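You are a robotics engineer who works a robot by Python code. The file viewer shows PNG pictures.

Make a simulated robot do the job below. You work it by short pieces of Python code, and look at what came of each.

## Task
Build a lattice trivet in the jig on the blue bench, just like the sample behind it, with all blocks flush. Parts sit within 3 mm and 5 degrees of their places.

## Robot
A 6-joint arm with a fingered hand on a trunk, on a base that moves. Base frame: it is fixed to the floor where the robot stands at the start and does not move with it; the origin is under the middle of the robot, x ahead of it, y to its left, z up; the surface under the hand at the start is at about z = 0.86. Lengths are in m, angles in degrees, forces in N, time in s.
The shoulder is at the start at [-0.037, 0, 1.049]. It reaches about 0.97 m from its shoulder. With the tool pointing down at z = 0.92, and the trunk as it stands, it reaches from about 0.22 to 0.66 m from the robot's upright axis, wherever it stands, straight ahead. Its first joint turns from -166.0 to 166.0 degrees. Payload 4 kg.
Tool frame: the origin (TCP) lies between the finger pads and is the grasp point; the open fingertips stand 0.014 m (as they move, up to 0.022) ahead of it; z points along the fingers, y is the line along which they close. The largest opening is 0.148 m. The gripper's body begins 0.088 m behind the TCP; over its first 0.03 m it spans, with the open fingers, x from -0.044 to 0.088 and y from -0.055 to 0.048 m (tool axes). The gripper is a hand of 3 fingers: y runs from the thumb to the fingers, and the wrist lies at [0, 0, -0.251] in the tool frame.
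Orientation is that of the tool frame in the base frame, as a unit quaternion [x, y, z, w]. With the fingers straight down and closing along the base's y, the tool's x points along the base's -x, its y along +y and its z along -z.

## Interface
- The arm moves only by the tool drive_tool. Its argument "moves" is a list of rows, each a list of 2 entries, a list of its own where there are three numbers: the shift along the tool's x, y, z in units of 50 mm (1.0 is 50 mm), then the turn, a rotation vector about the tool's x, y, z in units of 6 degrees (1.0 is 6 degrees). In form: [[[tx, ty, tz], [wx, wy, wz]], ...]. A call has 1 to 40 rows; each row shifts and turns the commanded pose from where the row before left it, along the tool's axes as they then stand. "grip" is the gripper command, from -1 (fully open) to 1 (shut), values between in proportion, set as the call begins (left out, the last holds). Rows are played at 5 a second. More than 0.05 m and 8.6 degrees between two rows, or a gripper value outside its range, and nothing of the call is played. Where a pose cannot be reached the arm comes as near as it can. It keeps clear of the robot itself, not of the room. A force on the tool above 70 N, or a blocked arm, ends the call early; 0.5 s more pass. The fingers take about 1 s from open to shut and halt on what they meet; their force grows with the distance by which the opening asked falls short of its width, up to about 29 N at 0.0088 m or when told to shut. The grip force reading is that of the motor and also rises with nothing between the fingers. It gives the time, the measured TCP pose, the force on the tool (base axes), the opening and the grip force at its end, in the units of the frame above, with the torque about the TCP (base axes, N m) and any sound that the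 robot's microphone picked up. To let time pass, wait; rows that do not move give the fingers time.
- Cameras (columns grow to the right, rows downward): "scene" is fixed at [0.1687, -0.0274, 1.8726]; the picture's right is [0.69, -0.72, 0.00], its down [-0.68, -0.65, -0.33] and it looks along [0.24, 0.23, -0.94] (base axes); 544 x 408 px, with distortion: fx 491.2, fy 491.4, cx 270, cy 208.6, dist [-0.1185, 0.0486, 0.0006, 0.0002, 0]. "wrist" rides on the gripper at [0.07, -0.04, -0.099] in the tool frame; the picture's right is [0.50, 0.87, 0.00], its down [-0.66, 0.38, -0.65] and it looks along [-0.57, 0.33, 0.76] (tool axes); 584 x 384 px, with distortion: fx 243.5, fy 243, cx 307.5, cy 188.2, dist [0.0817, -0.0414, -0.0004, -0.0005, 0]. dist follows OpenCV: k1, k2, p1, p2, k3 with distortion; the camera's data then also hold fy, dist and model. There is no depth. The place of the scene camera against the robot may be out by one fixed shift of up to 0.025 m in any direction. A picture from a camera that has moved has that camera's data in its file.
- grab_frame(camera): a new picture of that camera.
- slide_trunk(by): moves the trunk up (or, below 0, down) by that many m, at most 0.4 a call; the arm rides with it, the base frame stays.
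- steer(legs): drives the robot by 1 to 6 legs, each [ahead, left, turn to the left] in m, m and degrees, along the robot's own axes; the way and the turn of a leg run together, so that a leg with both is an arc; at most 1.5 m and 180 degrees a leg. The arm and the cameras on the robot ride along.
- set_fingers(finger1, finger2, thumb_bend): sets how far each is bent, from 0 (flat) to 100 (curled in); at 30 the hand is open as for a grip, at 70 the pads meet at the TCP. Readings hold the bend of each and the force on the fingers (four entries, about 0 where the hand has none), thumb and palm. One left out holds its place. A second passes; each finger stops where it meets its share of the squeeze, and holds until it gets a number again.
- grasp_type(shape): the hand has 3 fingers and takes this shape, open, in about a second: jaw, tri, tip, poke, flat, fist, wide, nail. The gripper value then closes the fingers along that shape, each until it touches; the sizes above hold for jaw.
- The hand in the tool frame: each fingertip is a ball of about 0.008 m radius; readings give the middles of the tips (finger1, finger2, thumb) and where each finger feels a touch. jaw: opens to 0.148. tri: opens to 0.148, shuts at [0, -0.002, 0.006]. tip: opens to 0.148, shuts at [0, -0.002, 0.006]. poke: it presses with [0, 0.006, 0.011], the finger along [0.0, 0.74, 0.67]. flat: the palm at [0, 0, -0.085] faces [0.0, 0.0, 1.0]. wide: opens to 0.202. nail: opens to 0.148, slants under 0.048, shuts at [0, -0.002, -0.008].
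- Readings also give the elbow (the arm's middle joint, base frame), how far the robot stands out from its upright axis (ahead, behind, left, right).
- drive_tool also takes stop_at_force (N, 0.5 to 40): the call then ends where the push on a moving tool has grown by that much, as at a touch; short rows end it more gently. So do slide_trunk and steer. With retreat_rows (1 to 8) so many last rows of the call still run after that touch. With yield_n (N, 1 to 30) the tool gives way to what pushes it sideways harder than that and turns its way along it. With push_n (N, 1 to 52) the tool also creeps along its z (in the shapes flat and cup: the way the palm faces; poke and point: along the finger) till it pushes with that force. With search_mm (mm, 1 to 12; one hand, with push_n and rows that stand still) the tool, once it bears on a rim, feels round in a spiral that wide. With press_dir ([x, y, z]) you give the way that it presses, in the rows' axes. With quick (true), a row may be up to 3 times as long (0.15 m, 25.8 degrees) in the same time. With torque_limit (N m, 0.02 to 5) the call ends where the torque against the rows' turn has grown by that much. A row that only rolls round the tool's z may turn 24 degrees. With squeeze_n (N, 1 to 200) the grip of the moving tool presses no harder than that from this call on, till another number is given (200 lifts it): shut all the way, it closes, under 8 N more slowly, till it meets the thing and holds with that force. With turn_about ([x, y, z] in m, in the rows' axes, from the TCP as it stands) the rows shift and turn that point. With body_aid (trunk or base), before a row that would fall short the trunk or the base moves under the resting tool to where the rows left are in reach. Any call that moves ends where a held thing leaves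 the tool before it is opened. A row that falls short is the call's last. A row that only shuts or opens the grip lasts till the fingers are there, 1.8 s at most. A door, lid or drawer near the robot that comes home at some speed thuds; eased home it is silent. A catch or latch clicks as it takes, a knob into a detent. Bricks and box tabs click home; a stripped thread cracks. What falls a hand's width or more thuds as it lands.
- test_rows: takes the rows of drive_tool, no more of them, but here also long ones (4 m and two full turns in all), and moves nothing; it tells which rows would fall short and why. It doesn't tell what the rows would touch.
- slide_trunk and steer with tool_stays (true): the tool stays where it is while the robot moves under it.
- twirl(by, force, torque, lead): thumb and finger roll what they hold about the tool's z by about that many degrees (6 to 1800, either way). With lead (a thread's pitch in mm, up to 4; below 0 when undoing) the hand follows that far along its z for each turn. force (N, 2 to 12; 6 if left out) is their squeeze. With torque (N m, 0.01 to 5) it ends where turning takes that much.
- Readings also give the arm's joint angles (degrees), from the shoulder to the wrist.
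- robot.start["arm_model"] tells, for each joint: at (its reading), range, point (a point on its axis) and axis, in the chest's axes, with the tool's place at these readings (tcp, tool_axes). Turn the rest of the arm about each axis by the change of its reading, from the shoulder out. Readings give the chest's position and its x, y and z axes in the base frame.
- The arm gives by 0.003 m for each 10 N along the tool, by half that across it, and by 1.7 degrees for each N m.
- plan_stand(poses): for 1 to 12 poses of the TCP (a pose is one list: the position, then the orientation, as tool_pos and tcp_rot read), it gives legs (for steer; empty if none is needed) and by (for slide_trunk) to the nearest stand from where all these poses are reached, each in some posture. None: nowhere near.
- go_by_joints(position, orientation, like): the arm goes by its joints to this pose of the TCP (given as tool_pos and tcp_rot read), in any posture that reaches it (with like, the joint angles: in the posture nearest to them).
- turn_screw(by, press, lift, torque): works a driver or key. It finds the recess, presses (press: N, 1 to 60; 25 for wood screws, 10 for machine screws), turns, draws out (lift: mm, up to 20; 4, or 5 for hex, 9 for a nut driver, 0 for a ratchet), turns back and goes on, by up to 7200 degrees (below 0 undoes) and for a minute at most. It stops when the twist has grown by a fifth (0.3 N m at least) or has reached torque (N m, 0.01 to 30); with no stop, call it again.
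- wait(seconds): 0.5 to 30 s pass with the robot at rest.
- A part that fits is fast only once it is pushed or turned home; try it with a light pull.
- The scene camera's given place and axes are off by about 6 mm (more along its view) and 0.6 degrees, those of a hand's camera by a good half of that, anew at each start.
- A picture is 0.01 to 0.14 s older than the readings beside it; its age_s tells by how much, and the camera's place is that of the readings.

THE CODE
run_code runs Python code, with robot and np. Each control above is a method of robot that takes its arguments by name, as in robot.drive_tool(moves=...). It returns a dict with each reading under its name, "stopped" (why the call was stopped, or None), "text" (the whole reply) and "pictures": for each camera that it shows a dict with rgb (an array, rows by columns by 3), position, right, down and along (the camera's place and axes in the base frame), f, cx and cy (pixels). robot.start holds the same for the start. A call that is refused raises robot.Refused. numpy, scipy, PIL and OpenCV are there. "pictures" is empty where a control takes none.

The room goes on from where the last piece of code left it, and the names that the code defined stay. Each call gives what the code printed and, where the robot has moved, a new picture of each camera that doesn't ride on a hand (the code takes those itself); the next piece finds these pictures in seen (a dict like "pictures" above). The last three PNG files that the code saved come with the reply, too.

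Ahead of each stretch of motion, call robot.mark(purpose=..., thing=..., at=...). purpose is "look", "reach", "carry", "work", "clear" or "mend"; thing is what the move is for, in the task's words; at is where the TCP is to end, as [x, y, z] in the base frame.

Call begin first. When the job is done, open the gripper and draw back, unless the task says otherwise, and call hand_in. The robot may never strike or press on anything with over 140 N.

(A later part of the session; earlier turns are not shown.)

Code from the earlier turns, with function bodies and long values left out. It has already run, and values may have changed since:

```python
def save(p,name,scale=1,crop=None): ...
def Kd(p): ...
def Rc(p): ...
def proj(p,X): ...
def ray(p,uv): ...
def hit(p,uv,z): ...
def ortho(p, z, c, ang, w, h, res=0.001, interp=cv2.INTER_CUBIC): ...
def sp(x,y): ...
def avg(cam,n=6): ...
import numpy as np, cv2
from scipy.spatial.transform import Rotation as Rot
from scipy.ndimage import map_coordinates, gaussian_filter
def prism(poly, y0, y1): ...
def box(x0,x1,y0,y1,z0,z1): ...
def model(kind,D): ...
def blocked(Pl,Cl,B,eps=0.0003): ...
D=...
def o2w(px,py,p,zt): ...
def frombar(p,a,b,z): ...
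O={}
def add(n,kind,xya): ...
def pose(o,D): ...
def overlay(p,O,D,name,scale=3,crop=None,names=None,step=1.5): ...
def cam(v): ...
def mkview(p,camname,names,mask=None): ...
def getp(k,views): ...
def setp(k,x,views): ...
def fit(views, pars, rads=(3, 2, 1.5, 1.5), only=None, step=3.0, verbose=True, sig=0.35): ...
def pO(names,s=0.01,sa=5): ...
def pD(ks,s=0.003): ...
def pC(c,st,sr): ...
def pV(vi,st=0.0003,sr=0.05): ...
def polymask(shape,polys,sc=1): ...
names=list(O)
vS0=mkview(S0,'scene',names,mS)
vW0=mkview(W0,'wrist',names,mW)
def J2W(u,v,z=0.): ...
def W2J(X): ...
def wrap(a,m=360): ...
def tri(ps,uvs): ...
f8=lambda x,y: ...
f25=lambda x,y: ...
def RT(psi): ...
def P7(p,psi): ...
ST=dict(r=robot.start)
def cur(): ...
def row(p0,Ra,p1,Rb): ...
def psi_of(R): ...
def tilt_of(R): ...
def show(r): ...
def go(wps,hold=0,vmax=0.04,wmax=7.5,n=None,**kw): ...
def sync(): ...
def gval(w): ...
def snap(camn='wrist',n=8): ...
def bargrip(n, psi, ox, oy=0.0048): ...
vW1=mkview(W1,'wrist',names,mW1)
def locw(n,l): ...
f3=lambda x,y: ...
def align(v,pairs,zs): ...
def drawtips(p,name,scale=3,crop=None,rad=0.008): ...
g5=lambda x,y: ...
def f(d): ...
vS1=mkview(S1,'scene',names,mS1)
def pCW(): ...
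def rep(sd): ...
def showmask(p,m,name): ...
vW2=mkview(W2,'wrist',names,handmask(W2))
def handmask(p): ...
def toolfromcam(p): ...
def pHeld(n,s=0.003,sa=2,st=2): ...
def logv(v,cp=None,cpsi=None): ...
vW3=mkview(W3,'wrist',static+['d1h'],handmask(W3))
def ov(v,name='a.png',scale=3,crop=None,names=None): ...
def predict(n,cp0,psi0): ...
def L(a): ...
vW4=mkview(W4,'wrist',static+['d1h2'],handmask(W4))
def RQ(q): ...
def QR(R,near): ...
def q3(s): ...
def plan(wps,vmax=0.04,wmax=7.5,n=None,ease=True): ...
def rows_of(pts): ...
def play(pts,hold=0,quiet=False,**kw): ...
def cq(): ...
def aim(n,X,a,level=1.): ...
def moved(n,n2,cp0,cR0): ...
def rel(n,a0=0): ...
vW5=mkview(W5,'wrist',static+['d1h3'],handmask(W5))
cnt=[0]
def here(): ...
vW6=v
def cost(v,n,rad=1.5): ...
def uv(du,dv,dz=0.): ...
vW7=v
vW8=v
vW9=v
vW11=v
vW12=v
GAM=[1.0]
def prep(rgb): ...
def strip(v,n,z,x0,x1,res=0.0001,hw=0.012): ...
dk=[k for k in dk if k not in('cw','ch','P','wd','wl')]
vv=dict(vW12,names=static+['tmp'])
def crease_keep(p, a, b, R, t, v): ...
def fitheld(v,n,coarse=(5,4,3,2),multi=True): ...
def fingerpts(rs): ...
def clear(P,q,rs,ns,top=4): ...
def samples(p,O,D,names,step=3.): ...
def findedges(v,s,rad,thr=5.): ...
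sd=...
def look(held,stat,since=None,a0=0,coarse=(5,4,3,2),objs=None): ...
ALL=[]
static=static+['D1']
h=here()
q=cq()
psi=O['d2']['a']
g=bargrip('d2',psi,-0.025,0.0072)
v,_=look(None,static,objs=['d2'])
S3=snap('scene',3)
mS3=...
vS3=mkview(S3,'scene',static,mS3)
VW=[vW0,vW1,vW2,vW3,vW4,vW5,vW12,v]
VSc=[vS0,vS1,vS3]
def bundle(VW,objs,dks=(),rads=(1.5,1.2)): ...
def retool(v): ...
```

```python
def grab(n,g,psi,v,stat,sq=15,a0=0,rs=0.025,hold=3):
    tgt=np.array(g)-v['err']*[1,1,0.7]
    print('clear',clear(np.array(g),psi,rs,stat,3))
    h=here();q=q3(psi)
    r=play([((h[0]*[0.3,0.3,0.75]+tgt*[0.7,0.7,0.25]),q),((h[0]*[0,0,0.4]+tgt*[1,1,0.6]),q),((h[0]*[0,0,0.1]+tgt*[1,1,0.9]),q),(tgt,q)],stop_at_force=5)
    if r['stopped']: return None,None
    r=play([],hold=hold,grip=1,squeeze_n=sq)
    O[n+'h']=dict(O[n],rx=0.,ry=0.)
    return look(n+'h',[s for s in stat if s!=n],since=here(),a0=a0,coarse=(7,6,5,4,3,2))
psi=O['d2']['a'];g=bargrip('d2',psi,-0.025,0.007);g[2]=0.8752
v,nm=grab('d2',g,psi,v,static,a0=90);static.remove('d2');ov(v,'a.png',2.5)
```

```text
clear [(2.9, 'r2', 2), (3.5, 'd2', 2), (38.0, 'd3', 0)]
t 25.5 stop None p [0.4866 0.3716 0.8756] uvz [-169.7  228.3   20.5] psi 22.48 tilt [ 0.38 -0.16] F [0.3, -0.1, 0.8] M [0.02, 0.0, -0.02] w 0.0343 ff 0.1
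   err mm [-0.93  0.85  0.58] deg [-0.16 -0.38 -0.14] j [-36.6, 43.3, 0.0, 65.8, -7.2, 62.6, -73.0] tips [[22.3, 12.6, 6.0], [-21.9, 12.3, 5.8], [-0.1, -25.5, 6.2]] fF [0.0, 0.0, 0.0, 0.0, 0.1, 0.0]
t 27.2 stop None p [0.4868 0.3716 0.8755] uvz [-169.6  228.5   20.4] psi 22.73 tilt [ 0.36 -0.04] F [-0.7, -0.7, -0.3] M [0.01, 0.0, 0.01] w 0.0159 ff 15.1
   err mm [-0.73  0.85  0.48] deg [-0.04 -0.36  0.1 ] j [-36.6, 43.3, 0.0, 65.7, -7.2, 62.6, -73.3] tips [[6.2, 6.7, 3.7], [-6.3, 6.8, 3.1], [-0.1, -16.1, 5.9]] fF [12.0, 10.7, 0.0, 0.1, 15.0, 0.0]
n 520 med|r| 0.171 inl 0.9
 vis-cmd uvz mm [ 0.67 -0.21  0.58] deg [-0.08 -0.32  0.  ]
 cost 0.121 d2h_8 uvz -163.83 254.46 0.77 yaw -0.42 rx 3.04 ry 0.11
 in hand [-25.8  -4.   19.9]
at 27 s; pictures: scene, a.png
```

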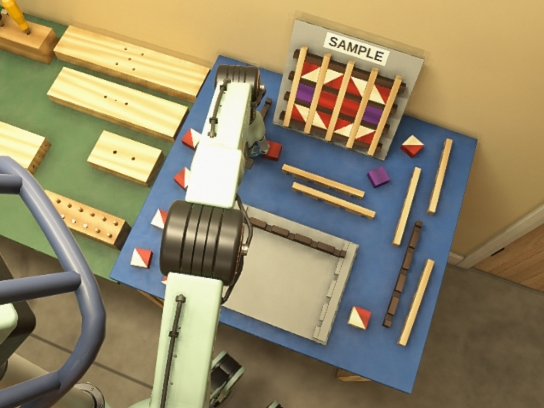

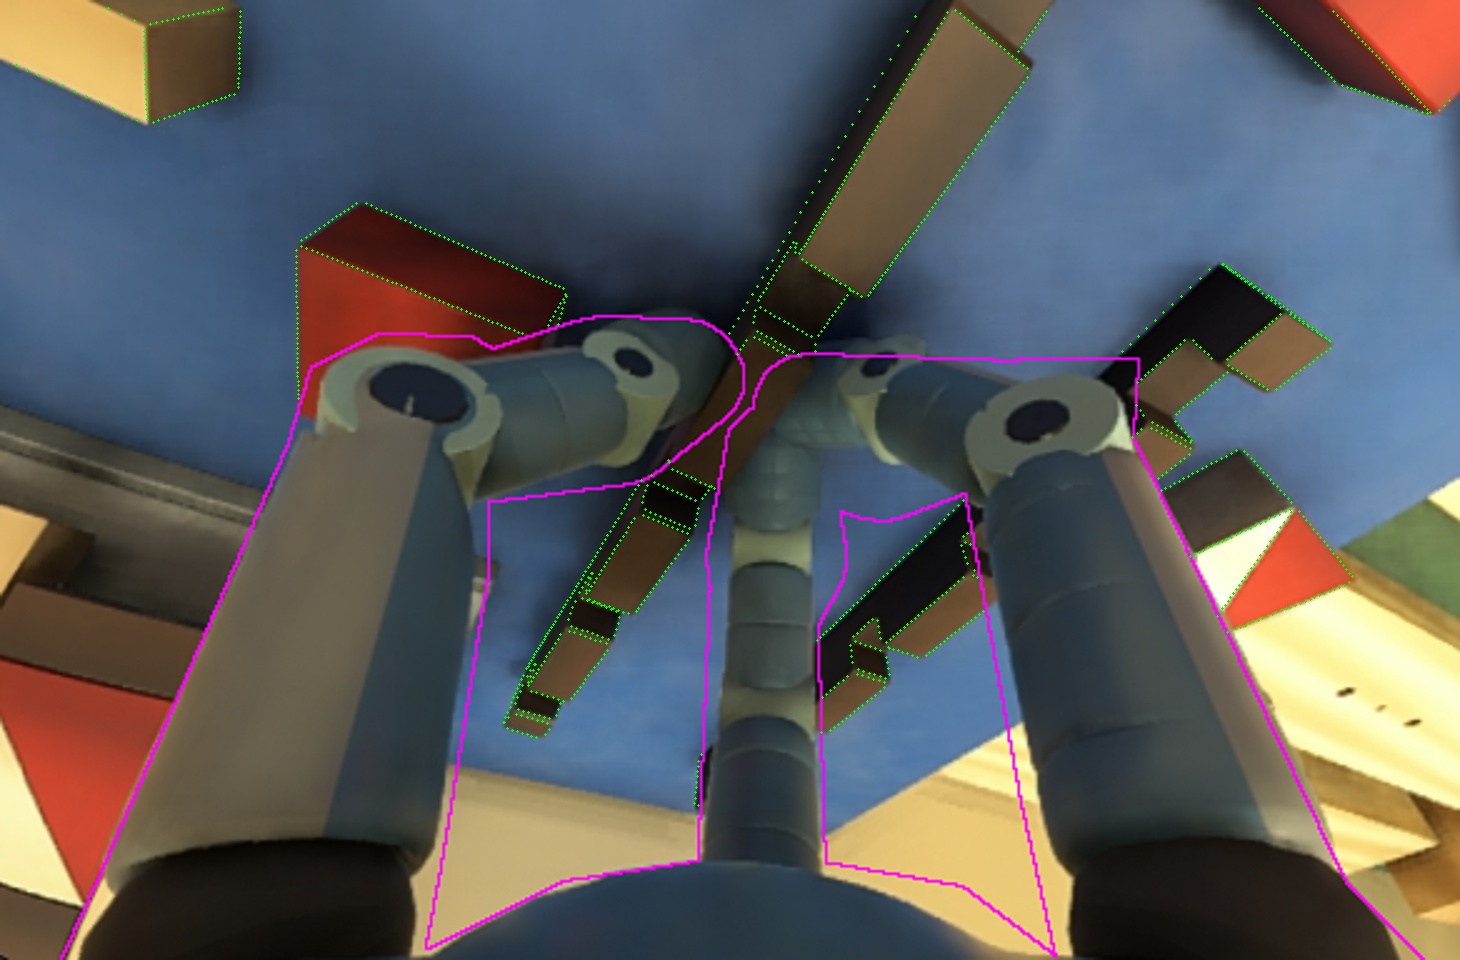

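```python
def aim(n,X,a,rx=0.,ry=0.):
    o=O[n];R,t=pose(o,D)
    Rt=Rot.from_euler('z',a,degrees=True)*Rot.from_euler('xy',[rx,ry],degrees=True)
    dR=Rt*Rot.from_matrix(R).inv()
    return np.array(X)+dR.apply(ST['cp']-t),QR(dR*ST['cR'],ST['cpsi']+wrap(a-o['a']))
def boxdist(X,R,t,B):
    l=(X-t)@R;return np.linalg.norm(np.maximum(np.maximum(B[None,:,[0,2,4]]-l[:,None],l[:,None]-B[None,:,[1,3,5]]),0),axis=2).min(1)
def boardpose():
    R=(Rot.from_euler('z',O['jig']['a'],degrees=True)*Rot.from_euler('x',60,degrees=True)).as_matrix()
    return R,J2W(0,0.321,0.005),np.array([[-.136,.136,-0.005,.255,-.012,0],[-.12,.12,0.01,.21,0,.021]])
def handpts(rs):
    F=fingerpts([rs]*3 if np.isscalar(rs) else rs)
    body=[[0,0,z,0.056] for z in np.arange(-0.11,-0.32,-0.02)]+[[0.07,-0.04,-0.112,0.026],[0.04,-0.023,-0.12,0.03]]
    return np.r_[F,body]
def sweep(pts,held,stat,rs=0.02,skip0=0,skip1=0):
    # least clearance of hand and held part along a planned path
    H=handpts(rs);Hp=H[:,:3];Hr=H[:,3]
    if held:
        R,t=pose(O[held],D);E=model(O[held]['kind'],D)[0];P_=np.concatenate([E[:,0]+(E[:,1]-E[:,0])*s for s in np.linspace(0,1,13)]);P_=np.unique(np.round(P_/0.002),axis=0)*0.002
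        loc=ST['cR'].inv().apply(P_@R.T+t-ST['cp']);Hp=np.r_[Hp,loc];Hr=np.r_[Hr,np.zeros(len(loc))]
    obs={n:(*pose(O[n],D),model(O[n]['kind'],D)[1]) for n in stat};obs['board']=boardpose()
    Q=np.array([list(ST['cp'])+list(cq())]+[list(p)+list(q3(q)) for p,q in pts]);Q=Q[skip0:len(Q)-skip1];best={}
    for i in range(len(Q)-1):
        for s in(0,0.33,0.67,1):
            q=Q[i]*(1-s)+Q[i+1]*s;X=RQ(q[3:]).apply(Hp)+q[:3]
            for n,(R,t,B) in obs.items():
                if np.linalg.norm(t[:2]-q[:2])>0.4 and n!='board':continue
                d=(boxdist(X,R,t,B)-Hr).min()
                if d<best.get(n,(9,))[0]:best[n]=(d,i+skip0)
    return sorted([(round(float(d)*1e3,1),n,i) for n,(d,i) in best.items()])[:4]
def T(u,v_,z): return J2W(u*1e-3,v_*1e-3,z*1e-3)
h=here();q=cq();ja=O['jig']['a']
P_,q_=aim(nm,T(-0.8,26.6,25),ja,rx=3,ry=0.2);u0=W2J(h[0])*1e3;u1=W2J(P_)*1e3;print(u0,u1,q,q_)
pts=plan([(T(u0[0],u0[1]-4,45),q),(T(u0[0]+2,165,68),q+[-3,0,0]),(T(-125,95,72),q+[-30,0,0]),(T(u1[0]-14,u1[1]+9,68),q_+[6,0,0]),(T(u1[0]-2,u1[1]+1.5,u1[2]+8),q_),(P_,q_)],wmax=8.3)
print(len(pts),sweep(pts,nm,static,skip0=1,skip1=1))
```

```text
[-168.5548973   228.80655398   19.90859842] [-26.4550853   31.15047968  44.18005094] [22.62831732  0.          0.        ] [-66.95066549   0.06996094   0.0764667 ]
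16 [(13.7, 'r1', 1), (13.8, 'r2', 1), (15.0, 'jig', 14), (17.6, 'D1', 13)]
at 27 s; pictures: none, as the robot has not moved
```

```python
robot.mark(purpose='carry',thing='dark bar',at=L(P_-[0,0,0.013]))
r=play(pts,hold=1)
v,nm=look(nm,static,since=h);ov(v,'a.png',2.5)
```

```text
t 30.8 stop None p [0.3596 0.1639 0.9007] uvz [-26.8  31.2  45.6] psi -67.0 tilt [0.29 0.22] F [0.8, 0.6, 0.1] M [0.01, 0.0, 0.01] w 0.0155 ff 14.9
   err mm [-0.14  0.35  1.41] deg [ 0.15 -0.36 -0.05] j [-23.6, 11.6, 0.0, 117.4, -6.0, 41.5, 4.7] tips [[5.1, 6.8, 3.0], [-6.3, 6.8, 3.1], [-0.1, -16.1, 5.9]] fF [0.0, 0.0, 0.1, 0.0, 14.0, 0.0]
n 1062 med|r| 0.159 inl 0.92
 vis-cmd uvz mm [-1.64  0.11  1.33] deg [ 0.16 -0.24 -0.08]
 cost 0.28 d2h_9 uvz -2.31 27.47 25.07 yaw -0.79 rx 12.68 ry 1.67
 in hand [-25.8  -4.   20.4]
at 31 s; pictures: scene, a.png
```

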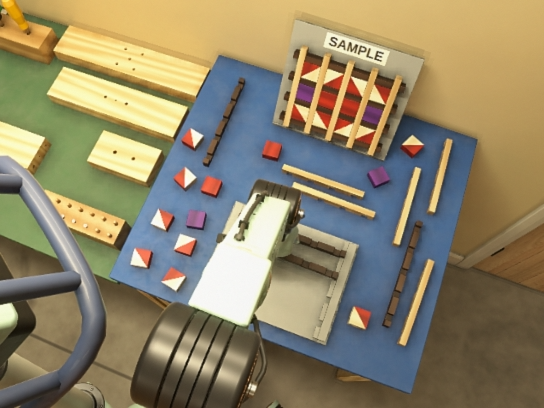

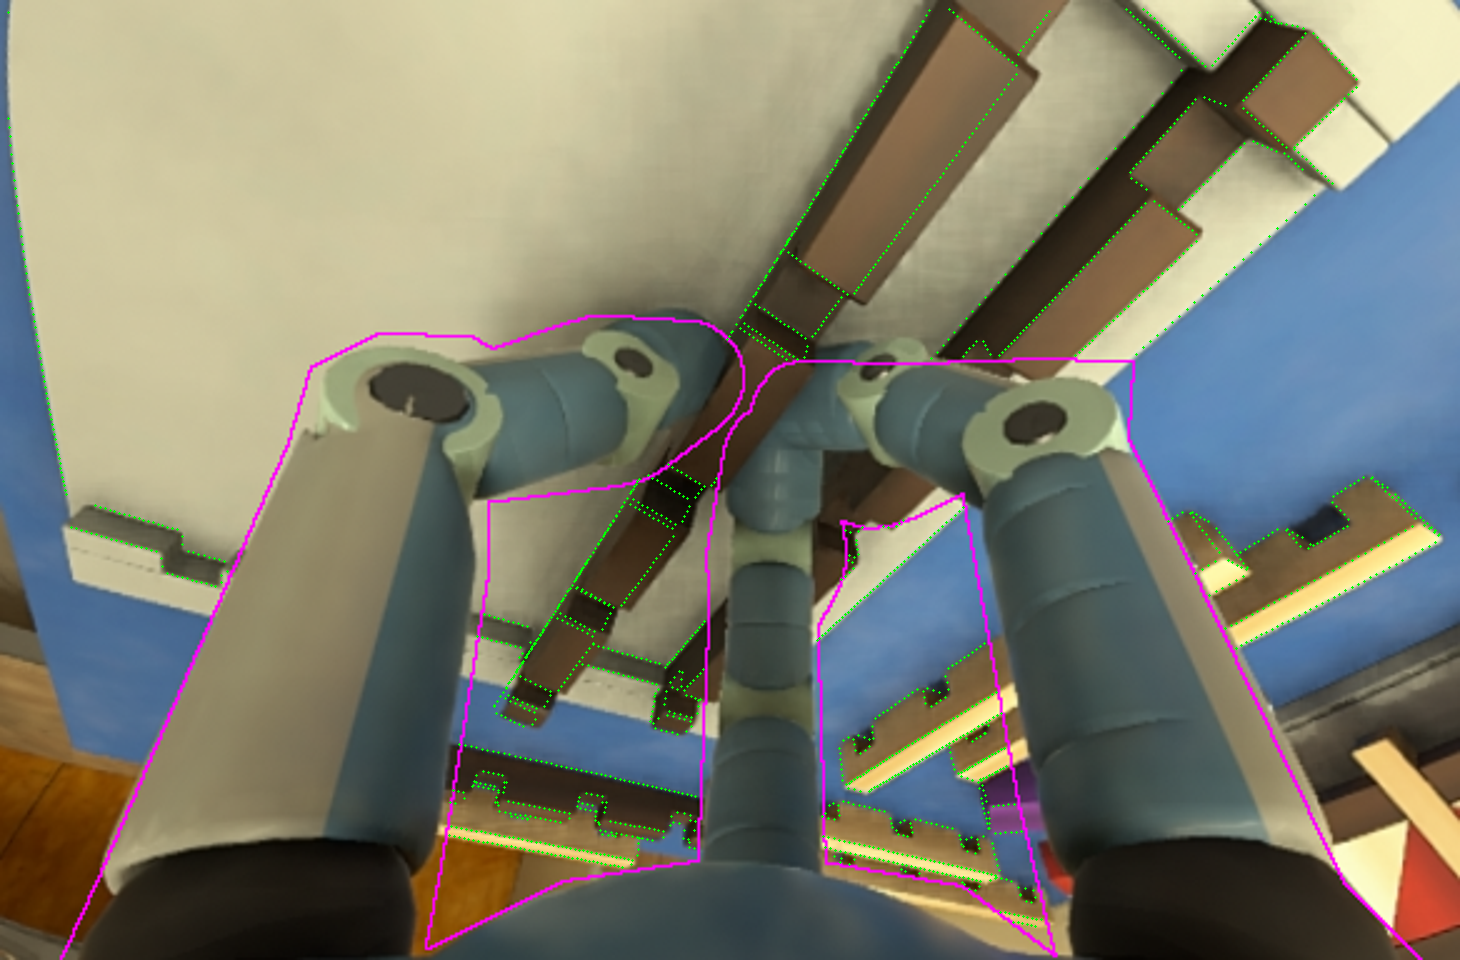

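```python
def movedv(n,n2,v0,v1):
    o=dict(O[n]);R,t=pose(o,D);dR=v1['Rv']*v0['Rv'].inv();t=v1['tv']+dR.apply(t-v0['tv'])
    e=(dR*Rot.from_matrix(R)).as_euler('xyz',degrees=True)
    o.update(x=t[0],y=t[1],dz=t[2]-D['zt'],rx=e[0],ry=e[1],a=e[2]);O[n2]=o
def fitheld(v,n,wide=False):
    b=dict(O[n]);res=[];Rt=v['Rv'];bar=b['kind'] in('dark','light')
    st=[(0,0,0,0)]
    if bar: st+=[(0,0.0012,0,0),(0,-0.0012,0,0),(0,0,1,0),(0,0,-1,0)]
    else: st+=[(0.0015,0,0,0),(-0.0015,0,0,0),(0,0.0015,0,0),(0,-0.0015,0,0)]
    if wide: st+=[(0,dy,da,3 if bar else 0) for dy in(-0.003,-0.0015,0,0.0015,0.003,0.0045) for da in(-2,0,2)]
    for dx,dy,da,drx in st:
        d=Rt.apply([dx,dy,0]);O[n]=dict(b,x=b['x']+d[0],y=b['y']+d[1],a=b['a']+da,rx=b['rx']+drx)
        fit([v],pHeld(n,0.002,1.5,0.7),rads=(3.5,2.5,2),only=[n],verbose=False,step=4);c=cost(v,n,1.5);res.append((c,dict(O[n])))
        if c<0.125 and len(res)>=1 and not wide: break
    res.sort(key=lambda x:x[0]);O[n]=res[0][1]
    fit([v],pHeld(n),rads=(1.5,1.2,1.2),only=[n],verbose=False,step=2.5);return cost(v,n,1.2)
HV={}
def look(held,stat,a0=0,objs=None,wide=False):
    W=snap();nm=None
    if held: cnt[0]+=1;nm=held.split('_')[0]+'_%d'%cnt[0]
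    v=mkview(W,'wrist',list(stat),handmask(W));v['cp']=ST['cp'].copy();v['cR']=ST['cR']
    def place():
        retool_(v)
        if held in HV: movedv(held,nm,HV[held],v)
        else: O[nm]=dict(O[held]);O[nm].setdefault('rx',0.);O[nm].setdefault('ry',0.)
    if held: place();v['names'].append(nm)
    fit([v],pV(0,0.001,0.15),rads=(4,3,2,1.5,1.2),only=stat)
    retool_(v);print(' vis-cmd uvz mm',np.round((W2J(v['tv'])-W2J(ST['cp']))*1e3,2),'deg',np.round(np.degrees((v['Rv']*ST['cR'].inv()).as_rotvec()),2))
    if nm:
        place();c=fitheld(v,nm,wide);HV[nm]=v;print(' cost',round(c,3),end=' ');rel(nm,a0)
        o=O[nm];Ro,to=pose(o,D);print(' in hand',np.round(v['Rv'].inv().apply(to-v['tv'])*1e3,1))
    if objs:
        fit([v],pO(objs,0.001,0.5),rads=(2,1.5,1.2),only=objs,verbose=False)
        for n in objs: rel(n)
    ALL.append(v);return v,nm
def retool_(v):
    R,t=toolfromcam(v['raw']);c_=cam(v);c0=cam(dict(v,d=np.zeros(6)));dR=Rot.from_matrix(Rc(c_).T@Rc(c0));v['tv']=c_['position']+dR.apply(t-c0['position']);v['Rv']=dR*R;v['err']=v['tv']-v['cp']
movedv('d2h_8',nm,ALL[-2],v);rel(nm);print(fitheld(v,nm));rel(nm);HV[nm]=v;ov(v,'a.png',2.5)
```

```text
d2h_9 uvz -2.35 27.51 25.57 yaw -0.08 rx 3.48 ry 0.52
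0.12474802981832406
d2h_9 uvz -2.29 27.38 25.00 yaw -0.84 rx 3.92 ry 1.64
at 31 s; pictures: a.png
```

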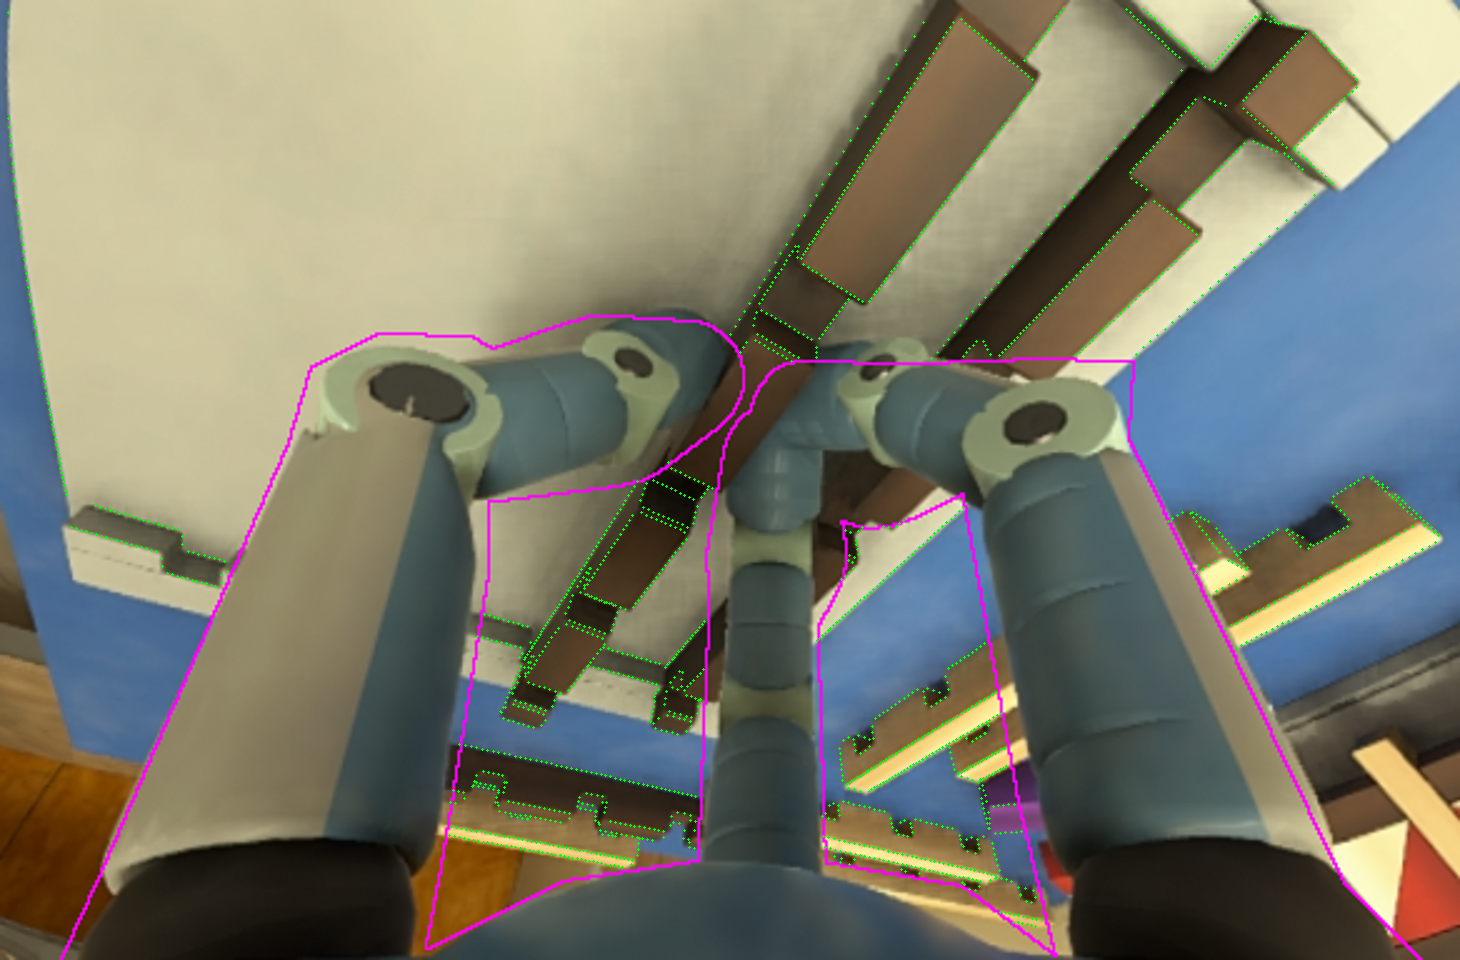

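```python
def meanF(r):
    return [l for l in r['text'].split('\n') if 'mean' in l]
def insert_dark(nm,v0,dyaw=None,du=0.,z_end=17.5):
    o=O[nm];e=wrap(o['a']-O['jig']['a']);dy=(0.12*np.sign(-e) if abs(e)>0.15 else 0) if dyaw is None else dyaw
    pts=[aim(nm,T(u+du,v0+dv,z),O['jig']['a']+dy,rx=min(o['rx'],3.5),ry=0.2) for u,dv,z in[(-0.1,1.1,22.7),(0.3,0.9,20.6),(0.4,0.4,19.7),(0.4,-0.2,19.3),(0.4,-0.7,18.7),(0.4,-0.9,z_end)]]
    r=play(pts,hold=2);print(meanF(r));return r
r=insert_dark(nm,25)
v,nm=look(nm,static);ov(v,'a.png',2.5)
```

```text
t 32.4 stop None p [0.3584 0.1607 0.892 ] uvz [-24.3  28.8  36.9] psi -66.17 tilt [ 0.58 -1.2 ] F [3.4, 2.0, 1.9] M [0.02, -0.01, -0.02] w 0.0161 ff 14.8
   err mm [1.11 0.51 0.84] deg [ 0.22 -0.5  -0.18] j [-24.1, 12.2, 0.0, 118.2, -8.6, 40.5, 6.5] tips [[5.0, 8.4, 3.5], [-6.0, 8.1, 2.5], [-0.8, -15.7, 4.9]] fF [0.1, 0.1, 0.1, 0.0, 13.1, 0.0]
['mean force: [2.61, 1.12, 1.13]']
n 1065 med|r| 0.155 inl 0.92
 vis-cmd uvz mm [-1.62  0.4   1.57] deg [ 0.18 -0.47 -0.17]
 cost 0.114 d2h_10 uvz 0.30 24.83 17.43 yaw 0.04 rx 3.46 ry 1.32
 in hand [-25.7  -3.7  20.8]
at 32 s; pictures: scene, a.png
```

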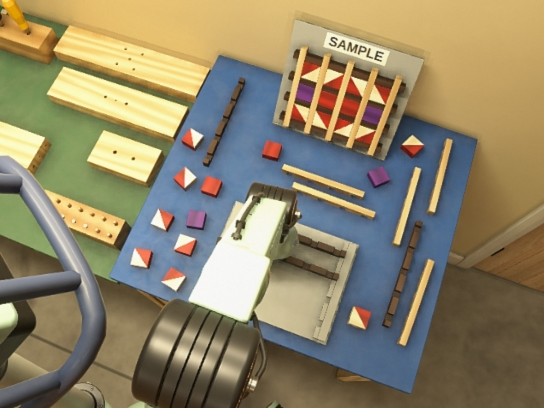

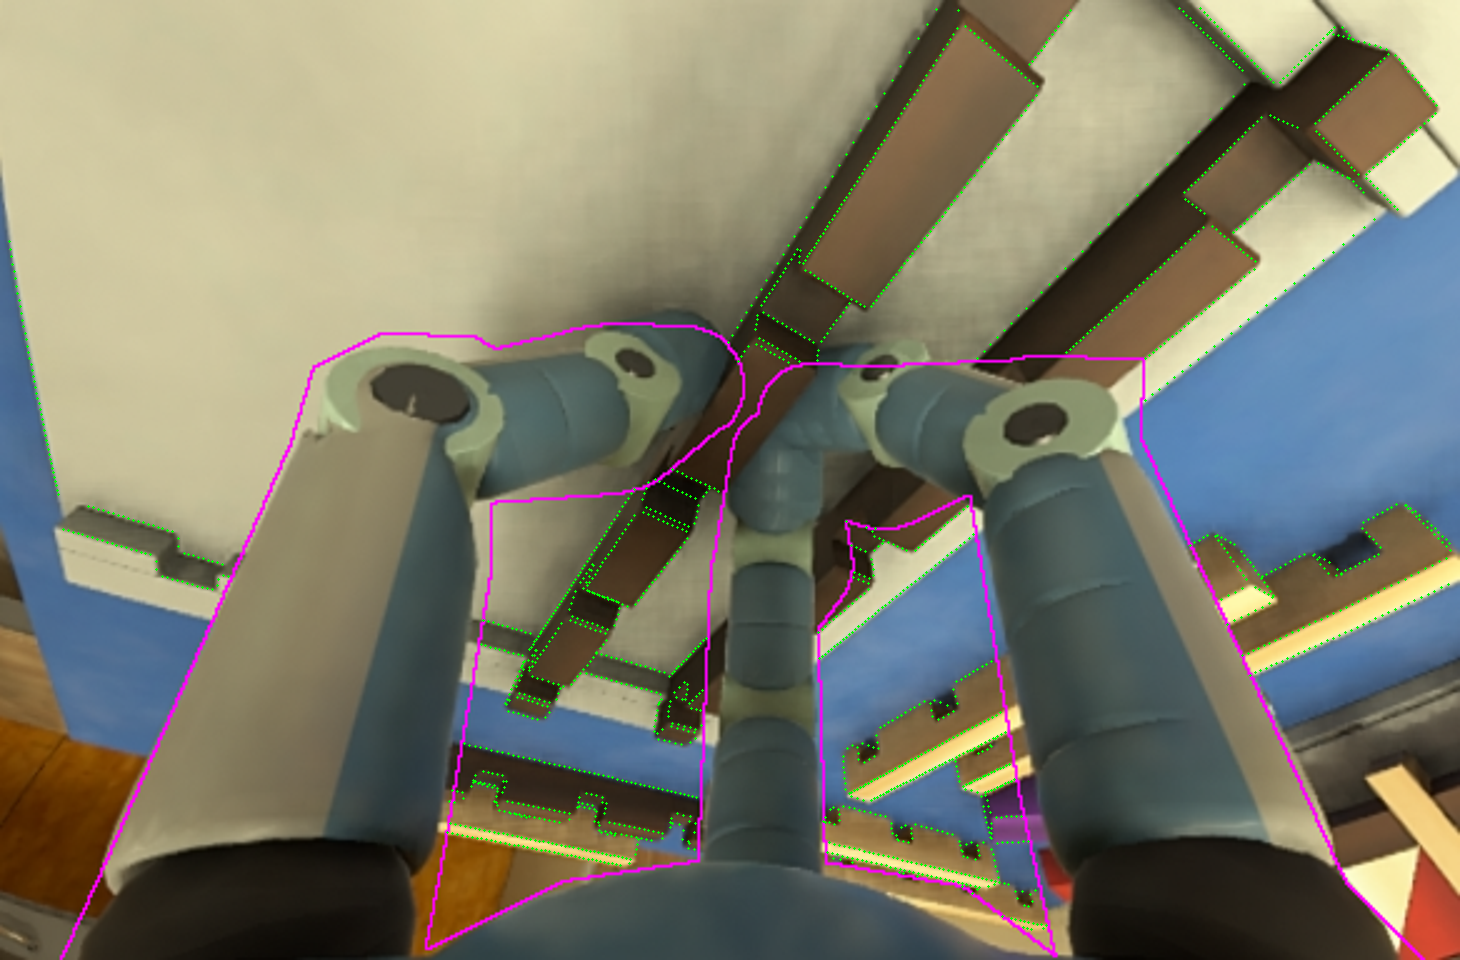

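```python
def after_stop(r,v=None):
    pass
o=O[nm];h=here()
pts=[aim(nm,T(0.3,25+dv,z),O['jig']['a']+0.04,rx=rx,ry=ry) for dv,z,rx,ry in[(0.2,16.2,2.2,0.9),(0.3,14.2,1.2,0.6),(0.3,12.6,0.8,0.5),(0.3,11.5,0.8,0.5)]]
r=play(pts,hold=1,stop_at_force=5);print(meanF(r))
v,nm=look(nm,static);ov(v,'a.png',2.5)
```

```text
t 33.6 stop None p [0.3586 0.1607 0.8851] uvz [-24.3  29.   30. ] psi -66.12 tilt [-2.07 -2.76] F [0.9, 0.6, -0.3] M [0.03, 0.01, 0.0] w 0.0161 ff 15.0
   err mm [ 0.21 -0.24  0.37] deg [ 0.43  0.01 -0.17] j [-24.4, 14.6, 0.0, 115.7, -8.8, 43.7, 6.8] tips [[5.0, 8.4, 3.5], [-6.0, 8.1, 2.5], [-0.4, -16.0, 5.7]] fF [0.0, 0.1, 0.1, 0.1, 14.0, 0.0]
[]
n 980 med|r| 0.155 inl 0.92
 vis-cmd uvz mm [-1.55  0.45  1.55] deg [ 0.32 -0.02 -0.23]
 cost 0.113 d2h_11 uvz 0.37 24.94 11.77 yaw -0.15 rx 0.36 ry -0.22
 in hand [-25.8  -3.9  20.5]
at 34 s; pictures: scene, a.png
```

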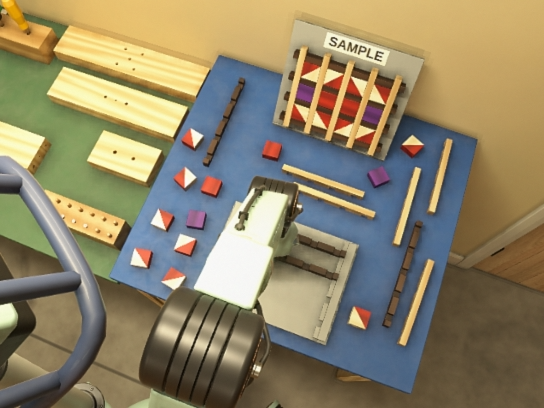

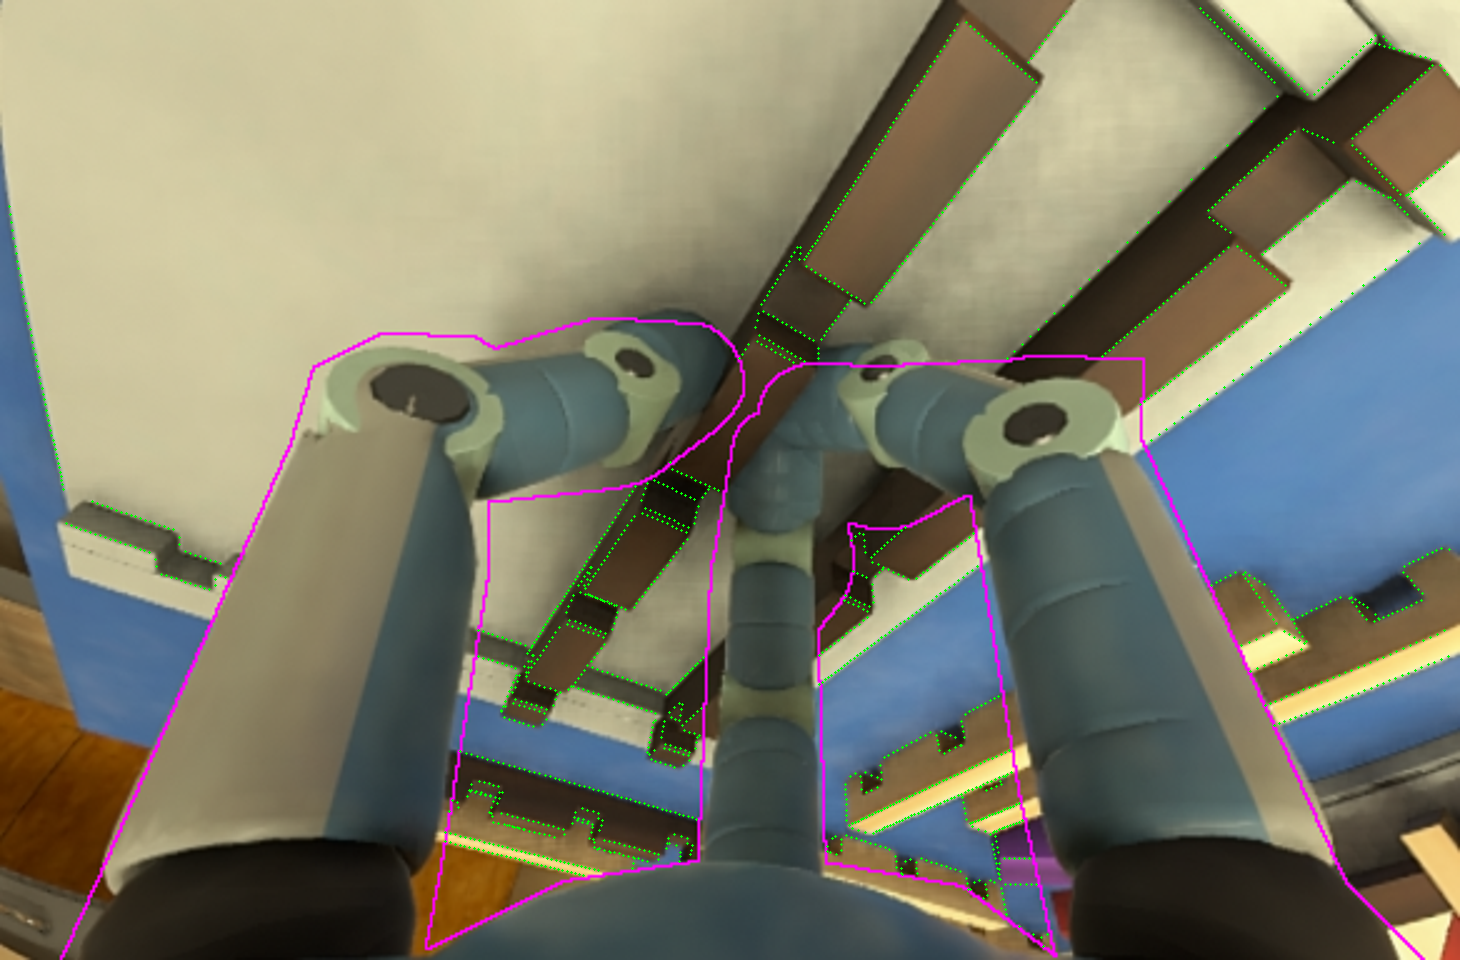

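```python
def settle(nm,name,kind):
    O[name]=dict(kind=kind,x=O[nm]['x'],y=O[nm]['y'],a=O[nm]['a'],dz=D['tp']);static.append(name)
def release_and_reach(thing0,thing,g,psi,w_open=0.034,w_next=None,zh=44,ztr=85,via=None):
    h=here();q=cq();u0=W2J(h[0])*1e3;u1=W2J(g)*1e3
    robot.mark(purpose='clear',thing=thing0,at=L(h[0]+[0,0,0.03]))
    play([],hold=2,grip=gval(w_open),quiet=True)
    robot.mark(purpose='reach',thing=thing,at=L(g))
    d=(u1-u0)[:2];n_=np.linalg.norm(d);e=d/n_;qn=q3(psi)
    wps=[(T(u0[0],u0[1],u0[2]+22),q),(T(*(u0[:2]+e*min(30,n_*.25)),ztr-6),q+(qn-q)*0.15),(T(*(u1[:2]-e*min(30,n_*.25)),ztr-6),q+(qn-q)*0.9),(T(u1[0],u1[1],zh+12),qn),(T(u1[0],u1[1],zh),qn)]
    if via: wps.insert(2,via)
    pts=plan(wps,wmax=8.3);print(len(pts),sweep(pts,None,static,rs=(w_next or w_open)/2+0.008,skip0=2))
    return play(pts,hold=1,grip=gval(w_next or w_open))
settle(nm,'D2','dark')
psi=O['d3']['a'];g=bargrip('d3',psi,-0.025,0.0046);g[2]=0.8752
p_,R_=ST['cp'],ST['cR'];print(robot.test_rows(moves=[row(p_,R_,g+[0,0,0.05],RT(psi)),row(g+[0,0,0.05],RT(psi),g,RT(psi))])['text'])
r=release_and_reach('dark bar','dark bar',g,psi)
v,_=look(None,static,objs=['d3','h1']);ov(v,'a.png',2.5)
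```

```text
every row is in reach
fingertips at the last pose, as now bent (base frame): [[0.48, 0.457, 0.874], [0.49, 0.461, 0.874], [0.494, 0.437, 0.871]]
14 [(13.4, 'd3', 13), (16.4, 'h1', 13), (22.1, 'D2', 2), (27.7, 'D1', 2)]
t 38.4 stop None p [0.4865 0.4504 0.902 ] uvz [-242.5  258.5   46.9] psi 23.9 tilt [-0.02  0.11] F [1.1, -0.3, 0.3] M [-0.01, -0.02, 0.01] w 0.0348 ff 0.0
   err mm [-0.33 -1.52  2.89] deg [ 0.11  0.02 -0.23] j [-42.2, 53.1, 0.0, 42.9, -7.0, 76.4, -70.5] tips [[22.2, 12.8, 6.0], [-22.0, 12.8, 5.9], [-0.2, -25.0, 5.6]] fF [0.0, 0.1, 0.1, 0.1, 0.0, 0.0]
n 526 med|r| 0.172 inl 0.95
 vis-cmd uvz mm [ 3.44 -0.48  3.75] deg [ 0.09  0.16 -0.16]
d3 uvz -239.85 284.56 0.00 yaw 91.52 rx 0 ry 0
h1 uvz -289.03 213.05 0.00 yaw 168.35 rx 0 ry 0
at 38 s; pictures: scene, a.png
```

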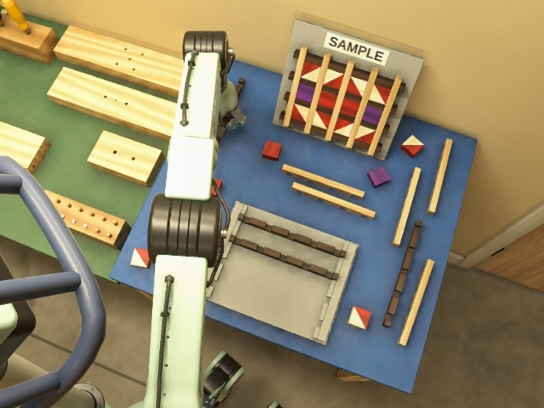

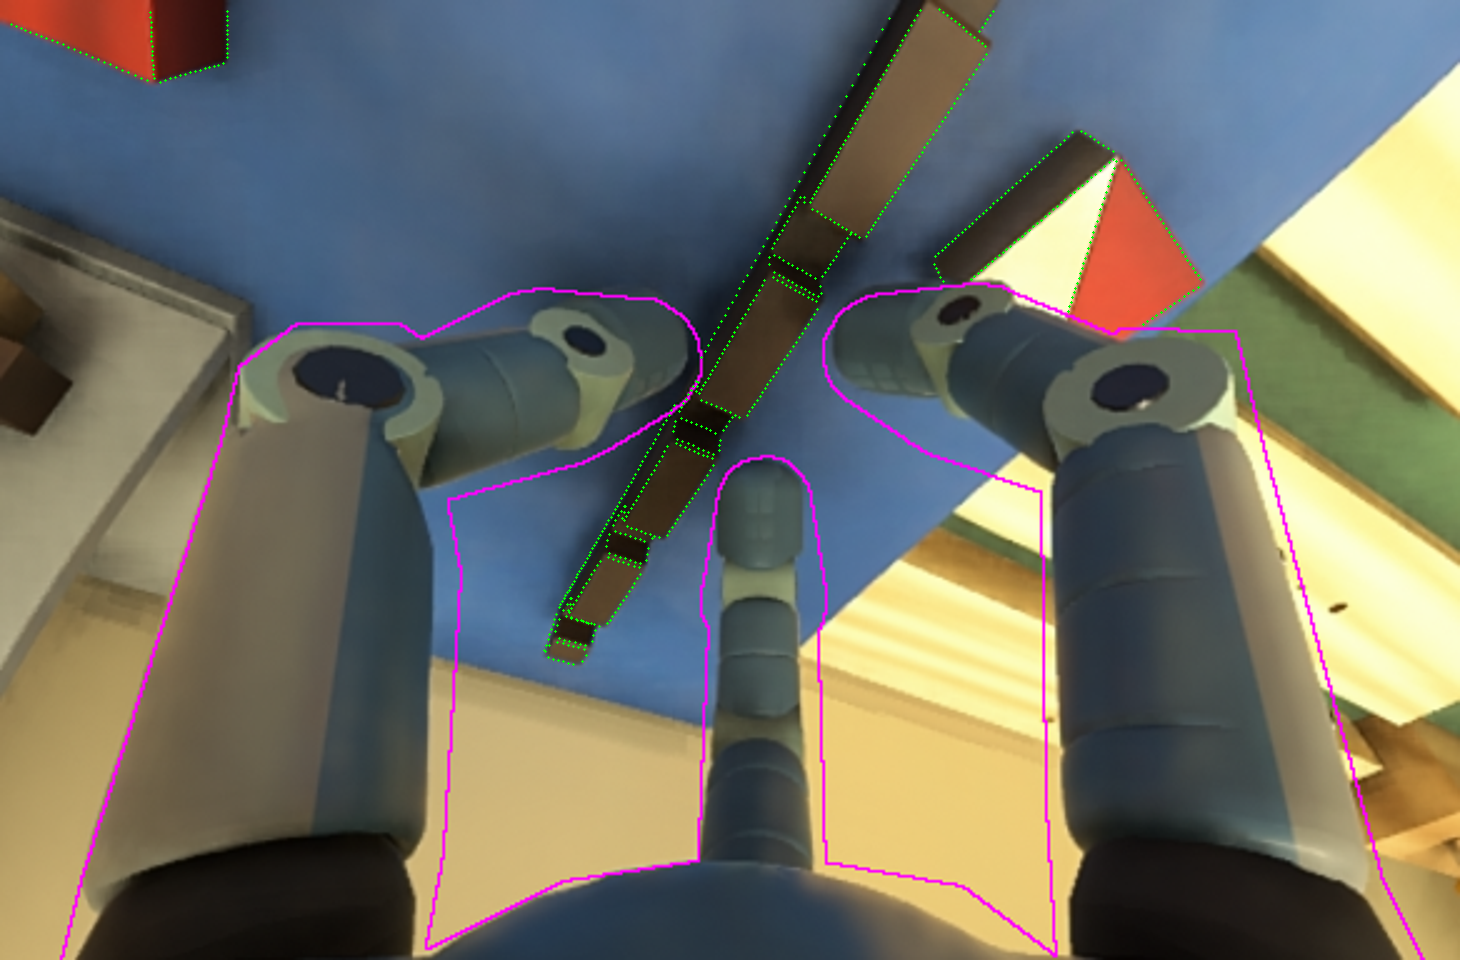

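```python
def grab(n,g,psi,v,stat,sq=15,a0=0,rs=0.025,hold=3,k=(0.8,0.8,0.7)):
    tgt=np.array(g)-v['err']*k
    print('clear',clear(np.array(g),psi,rs,stat,3))
    h=here();q=q3(psi)
    r=play([((h[0]*[0.3,0.3,0.8]+tgt*[0.7,0.7,0.2]),q),((h[0]*[0,0,0.45]+tgt*[1,1,0.55]),q),((h[0]*[0,0,0.12]+tgt*[1,1,0.88]),q),(tgt,q)],stop_at_force=5)
    if r['stopped']: return None,None
    r=play([],hold=hold,grip=1,squeeze_n=sq)
    O[n+'h']=dict(O[n],rx=0.,ry=0.);stat.remove(n)
    return look(n+'h',stat,a0=a0,wide=True)
psi=O['d3']['a'];g=bargrip('d3',psi,-0.025,0.0048);g[2]=0.8752
v,nm=grab('d3',g,psi,v,static,a0=90);ov(v,'a.png',2.5)
```

```text
clear [(3.0, 'h1', 0), (3.4, 'd3', 0), (63.1, 'r2', 2)]
t 40.4 stop stopped in row 4: the force on the tool changed by as much as was asked; the commanded pose now lies on the row's line, as far along as the tool got p [0.4869 0.4539 0.8771] uvz [-245.6  260.2   22. ] psi 23.79 tilt [-0.02  0.11] F [-0.3, -0.7, 0.7] M [0.0, 0.0, 0.02] w 0.0348 ff 0.2
   err mm [ 0.81 -0.94  4.53] deg [ 0.11  0.02 -0.35] j [-42.1, 54.9, 0.0, 43.5, -7.1, 73.9, -70.2] tips [[21.0, 12.8, 6.1], [-22.0, 12.8, 5.9], [-0.2, -25.0, 5.6]] fF [0.0, 0.0, 0.0, 0.0, 0.1, 0.0]
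clock: 40.4
tool_pos: [0.4869, 0.4539, 0.8771]
tcp_rot: [-0.206, 0.978, 0.001, 0.0]
wrist_force: [-0.3, -0.7, 0.7]
moment: [0.0, 0.0, 0.02]
gripper_width: 0.0348
finger_force: 0.2
shape: jaw
bend: [61.0, 61.0, 60.0]
finger forces: [0.0, 0.0, 0.0, 0.0, 0.1, 0.0]
fingertips: [[0.021, 0.0128, 0.0061], [-0.022, 0.0128, 0.0059], [-0.0002, -0.025, 0.0056]]
joint angles: [-42.1, 54.9, 0.0, 43.5, -7.1, 73.9, -70.2]
elbow: [0.2341, 0.2189, 1.1857]
joints allow a turn about the tool's z of: [240.0, -100.0]
trunk travel left (down, up): [-0.2, 0.117]
robot x, y, heading: [0.0004, 0.0035, -0.1]
stands out: [0.541, 0.309, 0.512, 0.26]
chest position: [-0.066, 0.0009, 1.0533]
chest axes: [[0.9839, 0.0, -0.1789], [0.0, 1.0, 0.0], [0.1789, 0.0, 0.9839]]
stopped in row 4: the force on the tool changed by as much as was asked; the commanded pose now lies on the row's line, as far along as the tool got
Traceback (most recent call last):
  File "code46", line 12, in <module>
    v,nm=grab('d3',g,psi,v,static,a0=90);ov(v,'a.png',2.5)
                                         ~~^^^^^^^^^^^^^^^
  File "code19", line 38, in ov
    def ov(v,name='a.png',scale=3,crop=None,names=None): overlay(showmask(cam(v),v['mask'],'') if v['mask'] is not None else cam(v),{n:O[n] for n in v['names']},D,name,scale,crop,names,2.)
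                                                                                                  ~^^^^^^^^
TypeError: 'NoneType' object is not subscriptable
at 40 s; pictures: scene
```

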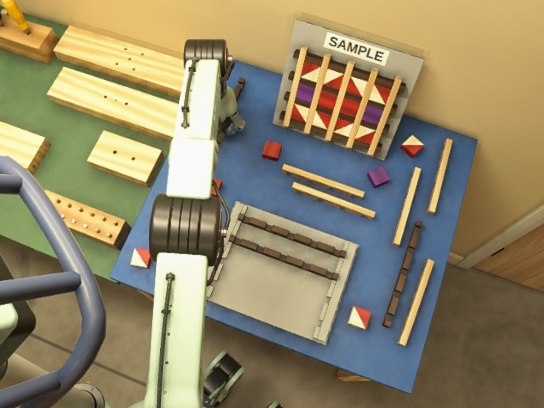

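```python
v,_=look(None,static,objs=['d3','h1']);ov(v,'a.png',2.5)
print(W2J(v['tv'])*1e3,clear(v['tv'],QR(v['Rv'],23),0.025,static,3))
```

```text
n 485 med|r| 0.218 inl 0.87
 vis-cmd uvz mm [2.97 0.5  5.03] deg [ 0.23  0.12 -0.26]
d3 uvz -239.87 284.60 0.00 yaw 91.53 rx 0 ry 0
h1 uvz -289.07 213.02 0.00 yaw 168.29 rx 0 ry 0
[-243.76300553  260.33102389   22.48943216] [(3.0, 'd3', 0), (4.8, 'h1', 0), (63.9, 'r2', 2)]
at 40 s; pictures: a.png
```

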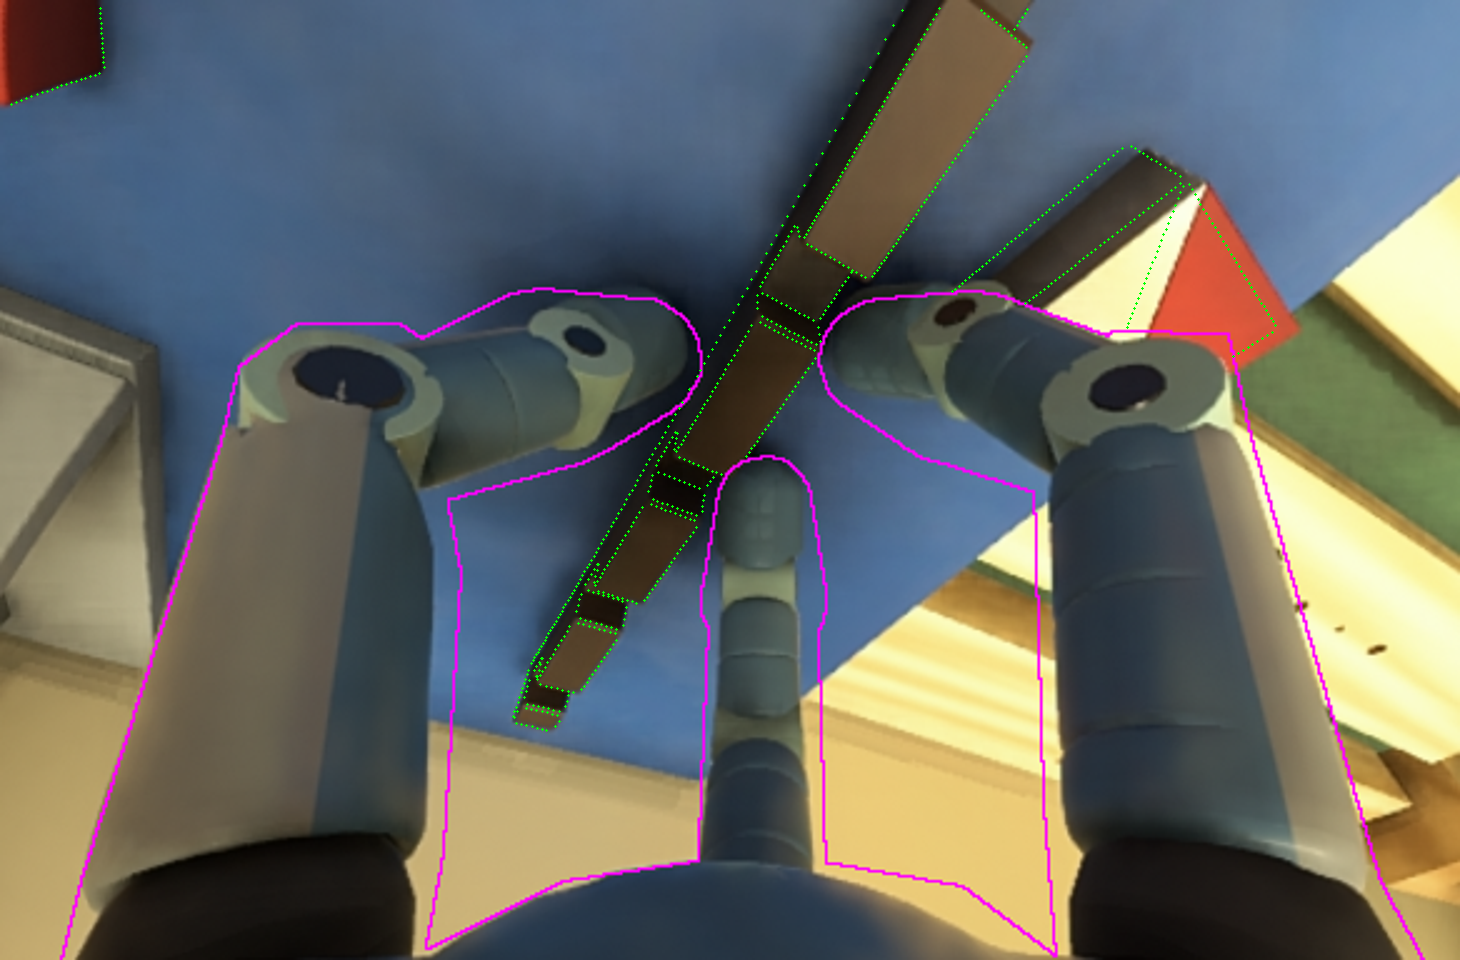

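```python
def refit_obj(v,n,span=0.006,da=(0,-5,5)):
    b=dict(O[n]);res=[]
    for dx in(-span,-span/2,0,span/2,span):
        for dy in(-span,-span/2,0,span/2,span):
            for a in da:
                O[n]=dict(b,x=b['x']+dx,y=b['y']+dy,a=b['a']+a)
                try:
                    fit([v],pO([n],0.003,3),rads=(4,3,2),only=[n],verbose=False,step=5);res.append((cost(v,n,1.5),dict(O[n])))
                except Exception as e: pass
    res.sort(key=lambda x:x[0]);O[n]=res[0][1];fit([v],pO([n],0.002,2),rads=(1.5,1.2),only=[n],verbose=False);print('cost',res[0][0],end=' ');rel(n)
def fork(n):
    # keep the old state for old views
    k=n+'_old%d'%cnt[0];cnt[0]+=1;O[k]=dict(O[n])
    for v_ in VW+VSc+ALL[:-1]:
        v_['names']=[k if m==n else m for m in v_['names']]
    return k
fork('h1');refit_obj(v,'h1',da=(0,))
print(clear(v['tv'],QR(v['Rv'],23),0.025,['h1']))
ST['cp'][2]=0.8771;h=here();q=cq()
r=play([(h[0]+uv(-0.0008,0,-0.0028),q)],hold=3,grip=1,squeeze_n=15)
O['d3h']=dict(O['d3'],rx=0.,ry=0.);static.remove('d3')
v,nm=look('d3h',static,a0=90,wide=True);ov(v,'a.png',2.5)
```

```text
cost 0.12067225766985039 h1 uvz -292.38 211.48 0.00 yaw 169.33 rx 0 ry 0
[(8.0, 'h1', 0)]
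t 41.6 stop None p [0.4876 0.4562 0.8764] uvz [-247.4  261.7   21.3] psi 23.77 tilt [0.18 0.27] F [0.9, 1.3, 4.5] M [0.05, -0.07, -0.05] w 0.0172 ff 0.1
   err mm [1.82 0.62 2.1 ] deg [ 0.27 -0.18 -0.38] j [-42.2, 55.2, 0.0, 43.0, -7.1, 73.9, -70.1] tips [[15.3, 9.0, 6.5], [-12.0, 8.1, 7.0], [0.0, -20.1, 5.4]] fF [0.1, 4.9, 0.0, 0.0, 0.8, 0.0]
n 54 med|r| 0.308 inl 0.61
 vis-cmd uvz mm [0.73 0.8  3.24] deg [ 0.22 -0.24 -0.42]
 cost 0.14 d3h_13 uvz -241.64 284.00 1.30 yaw 1.11 rx -0.49 ry -0.33
 in hand [-23.2  -5.6  21.2]
at 42 s; pictures: scene, a.png
```

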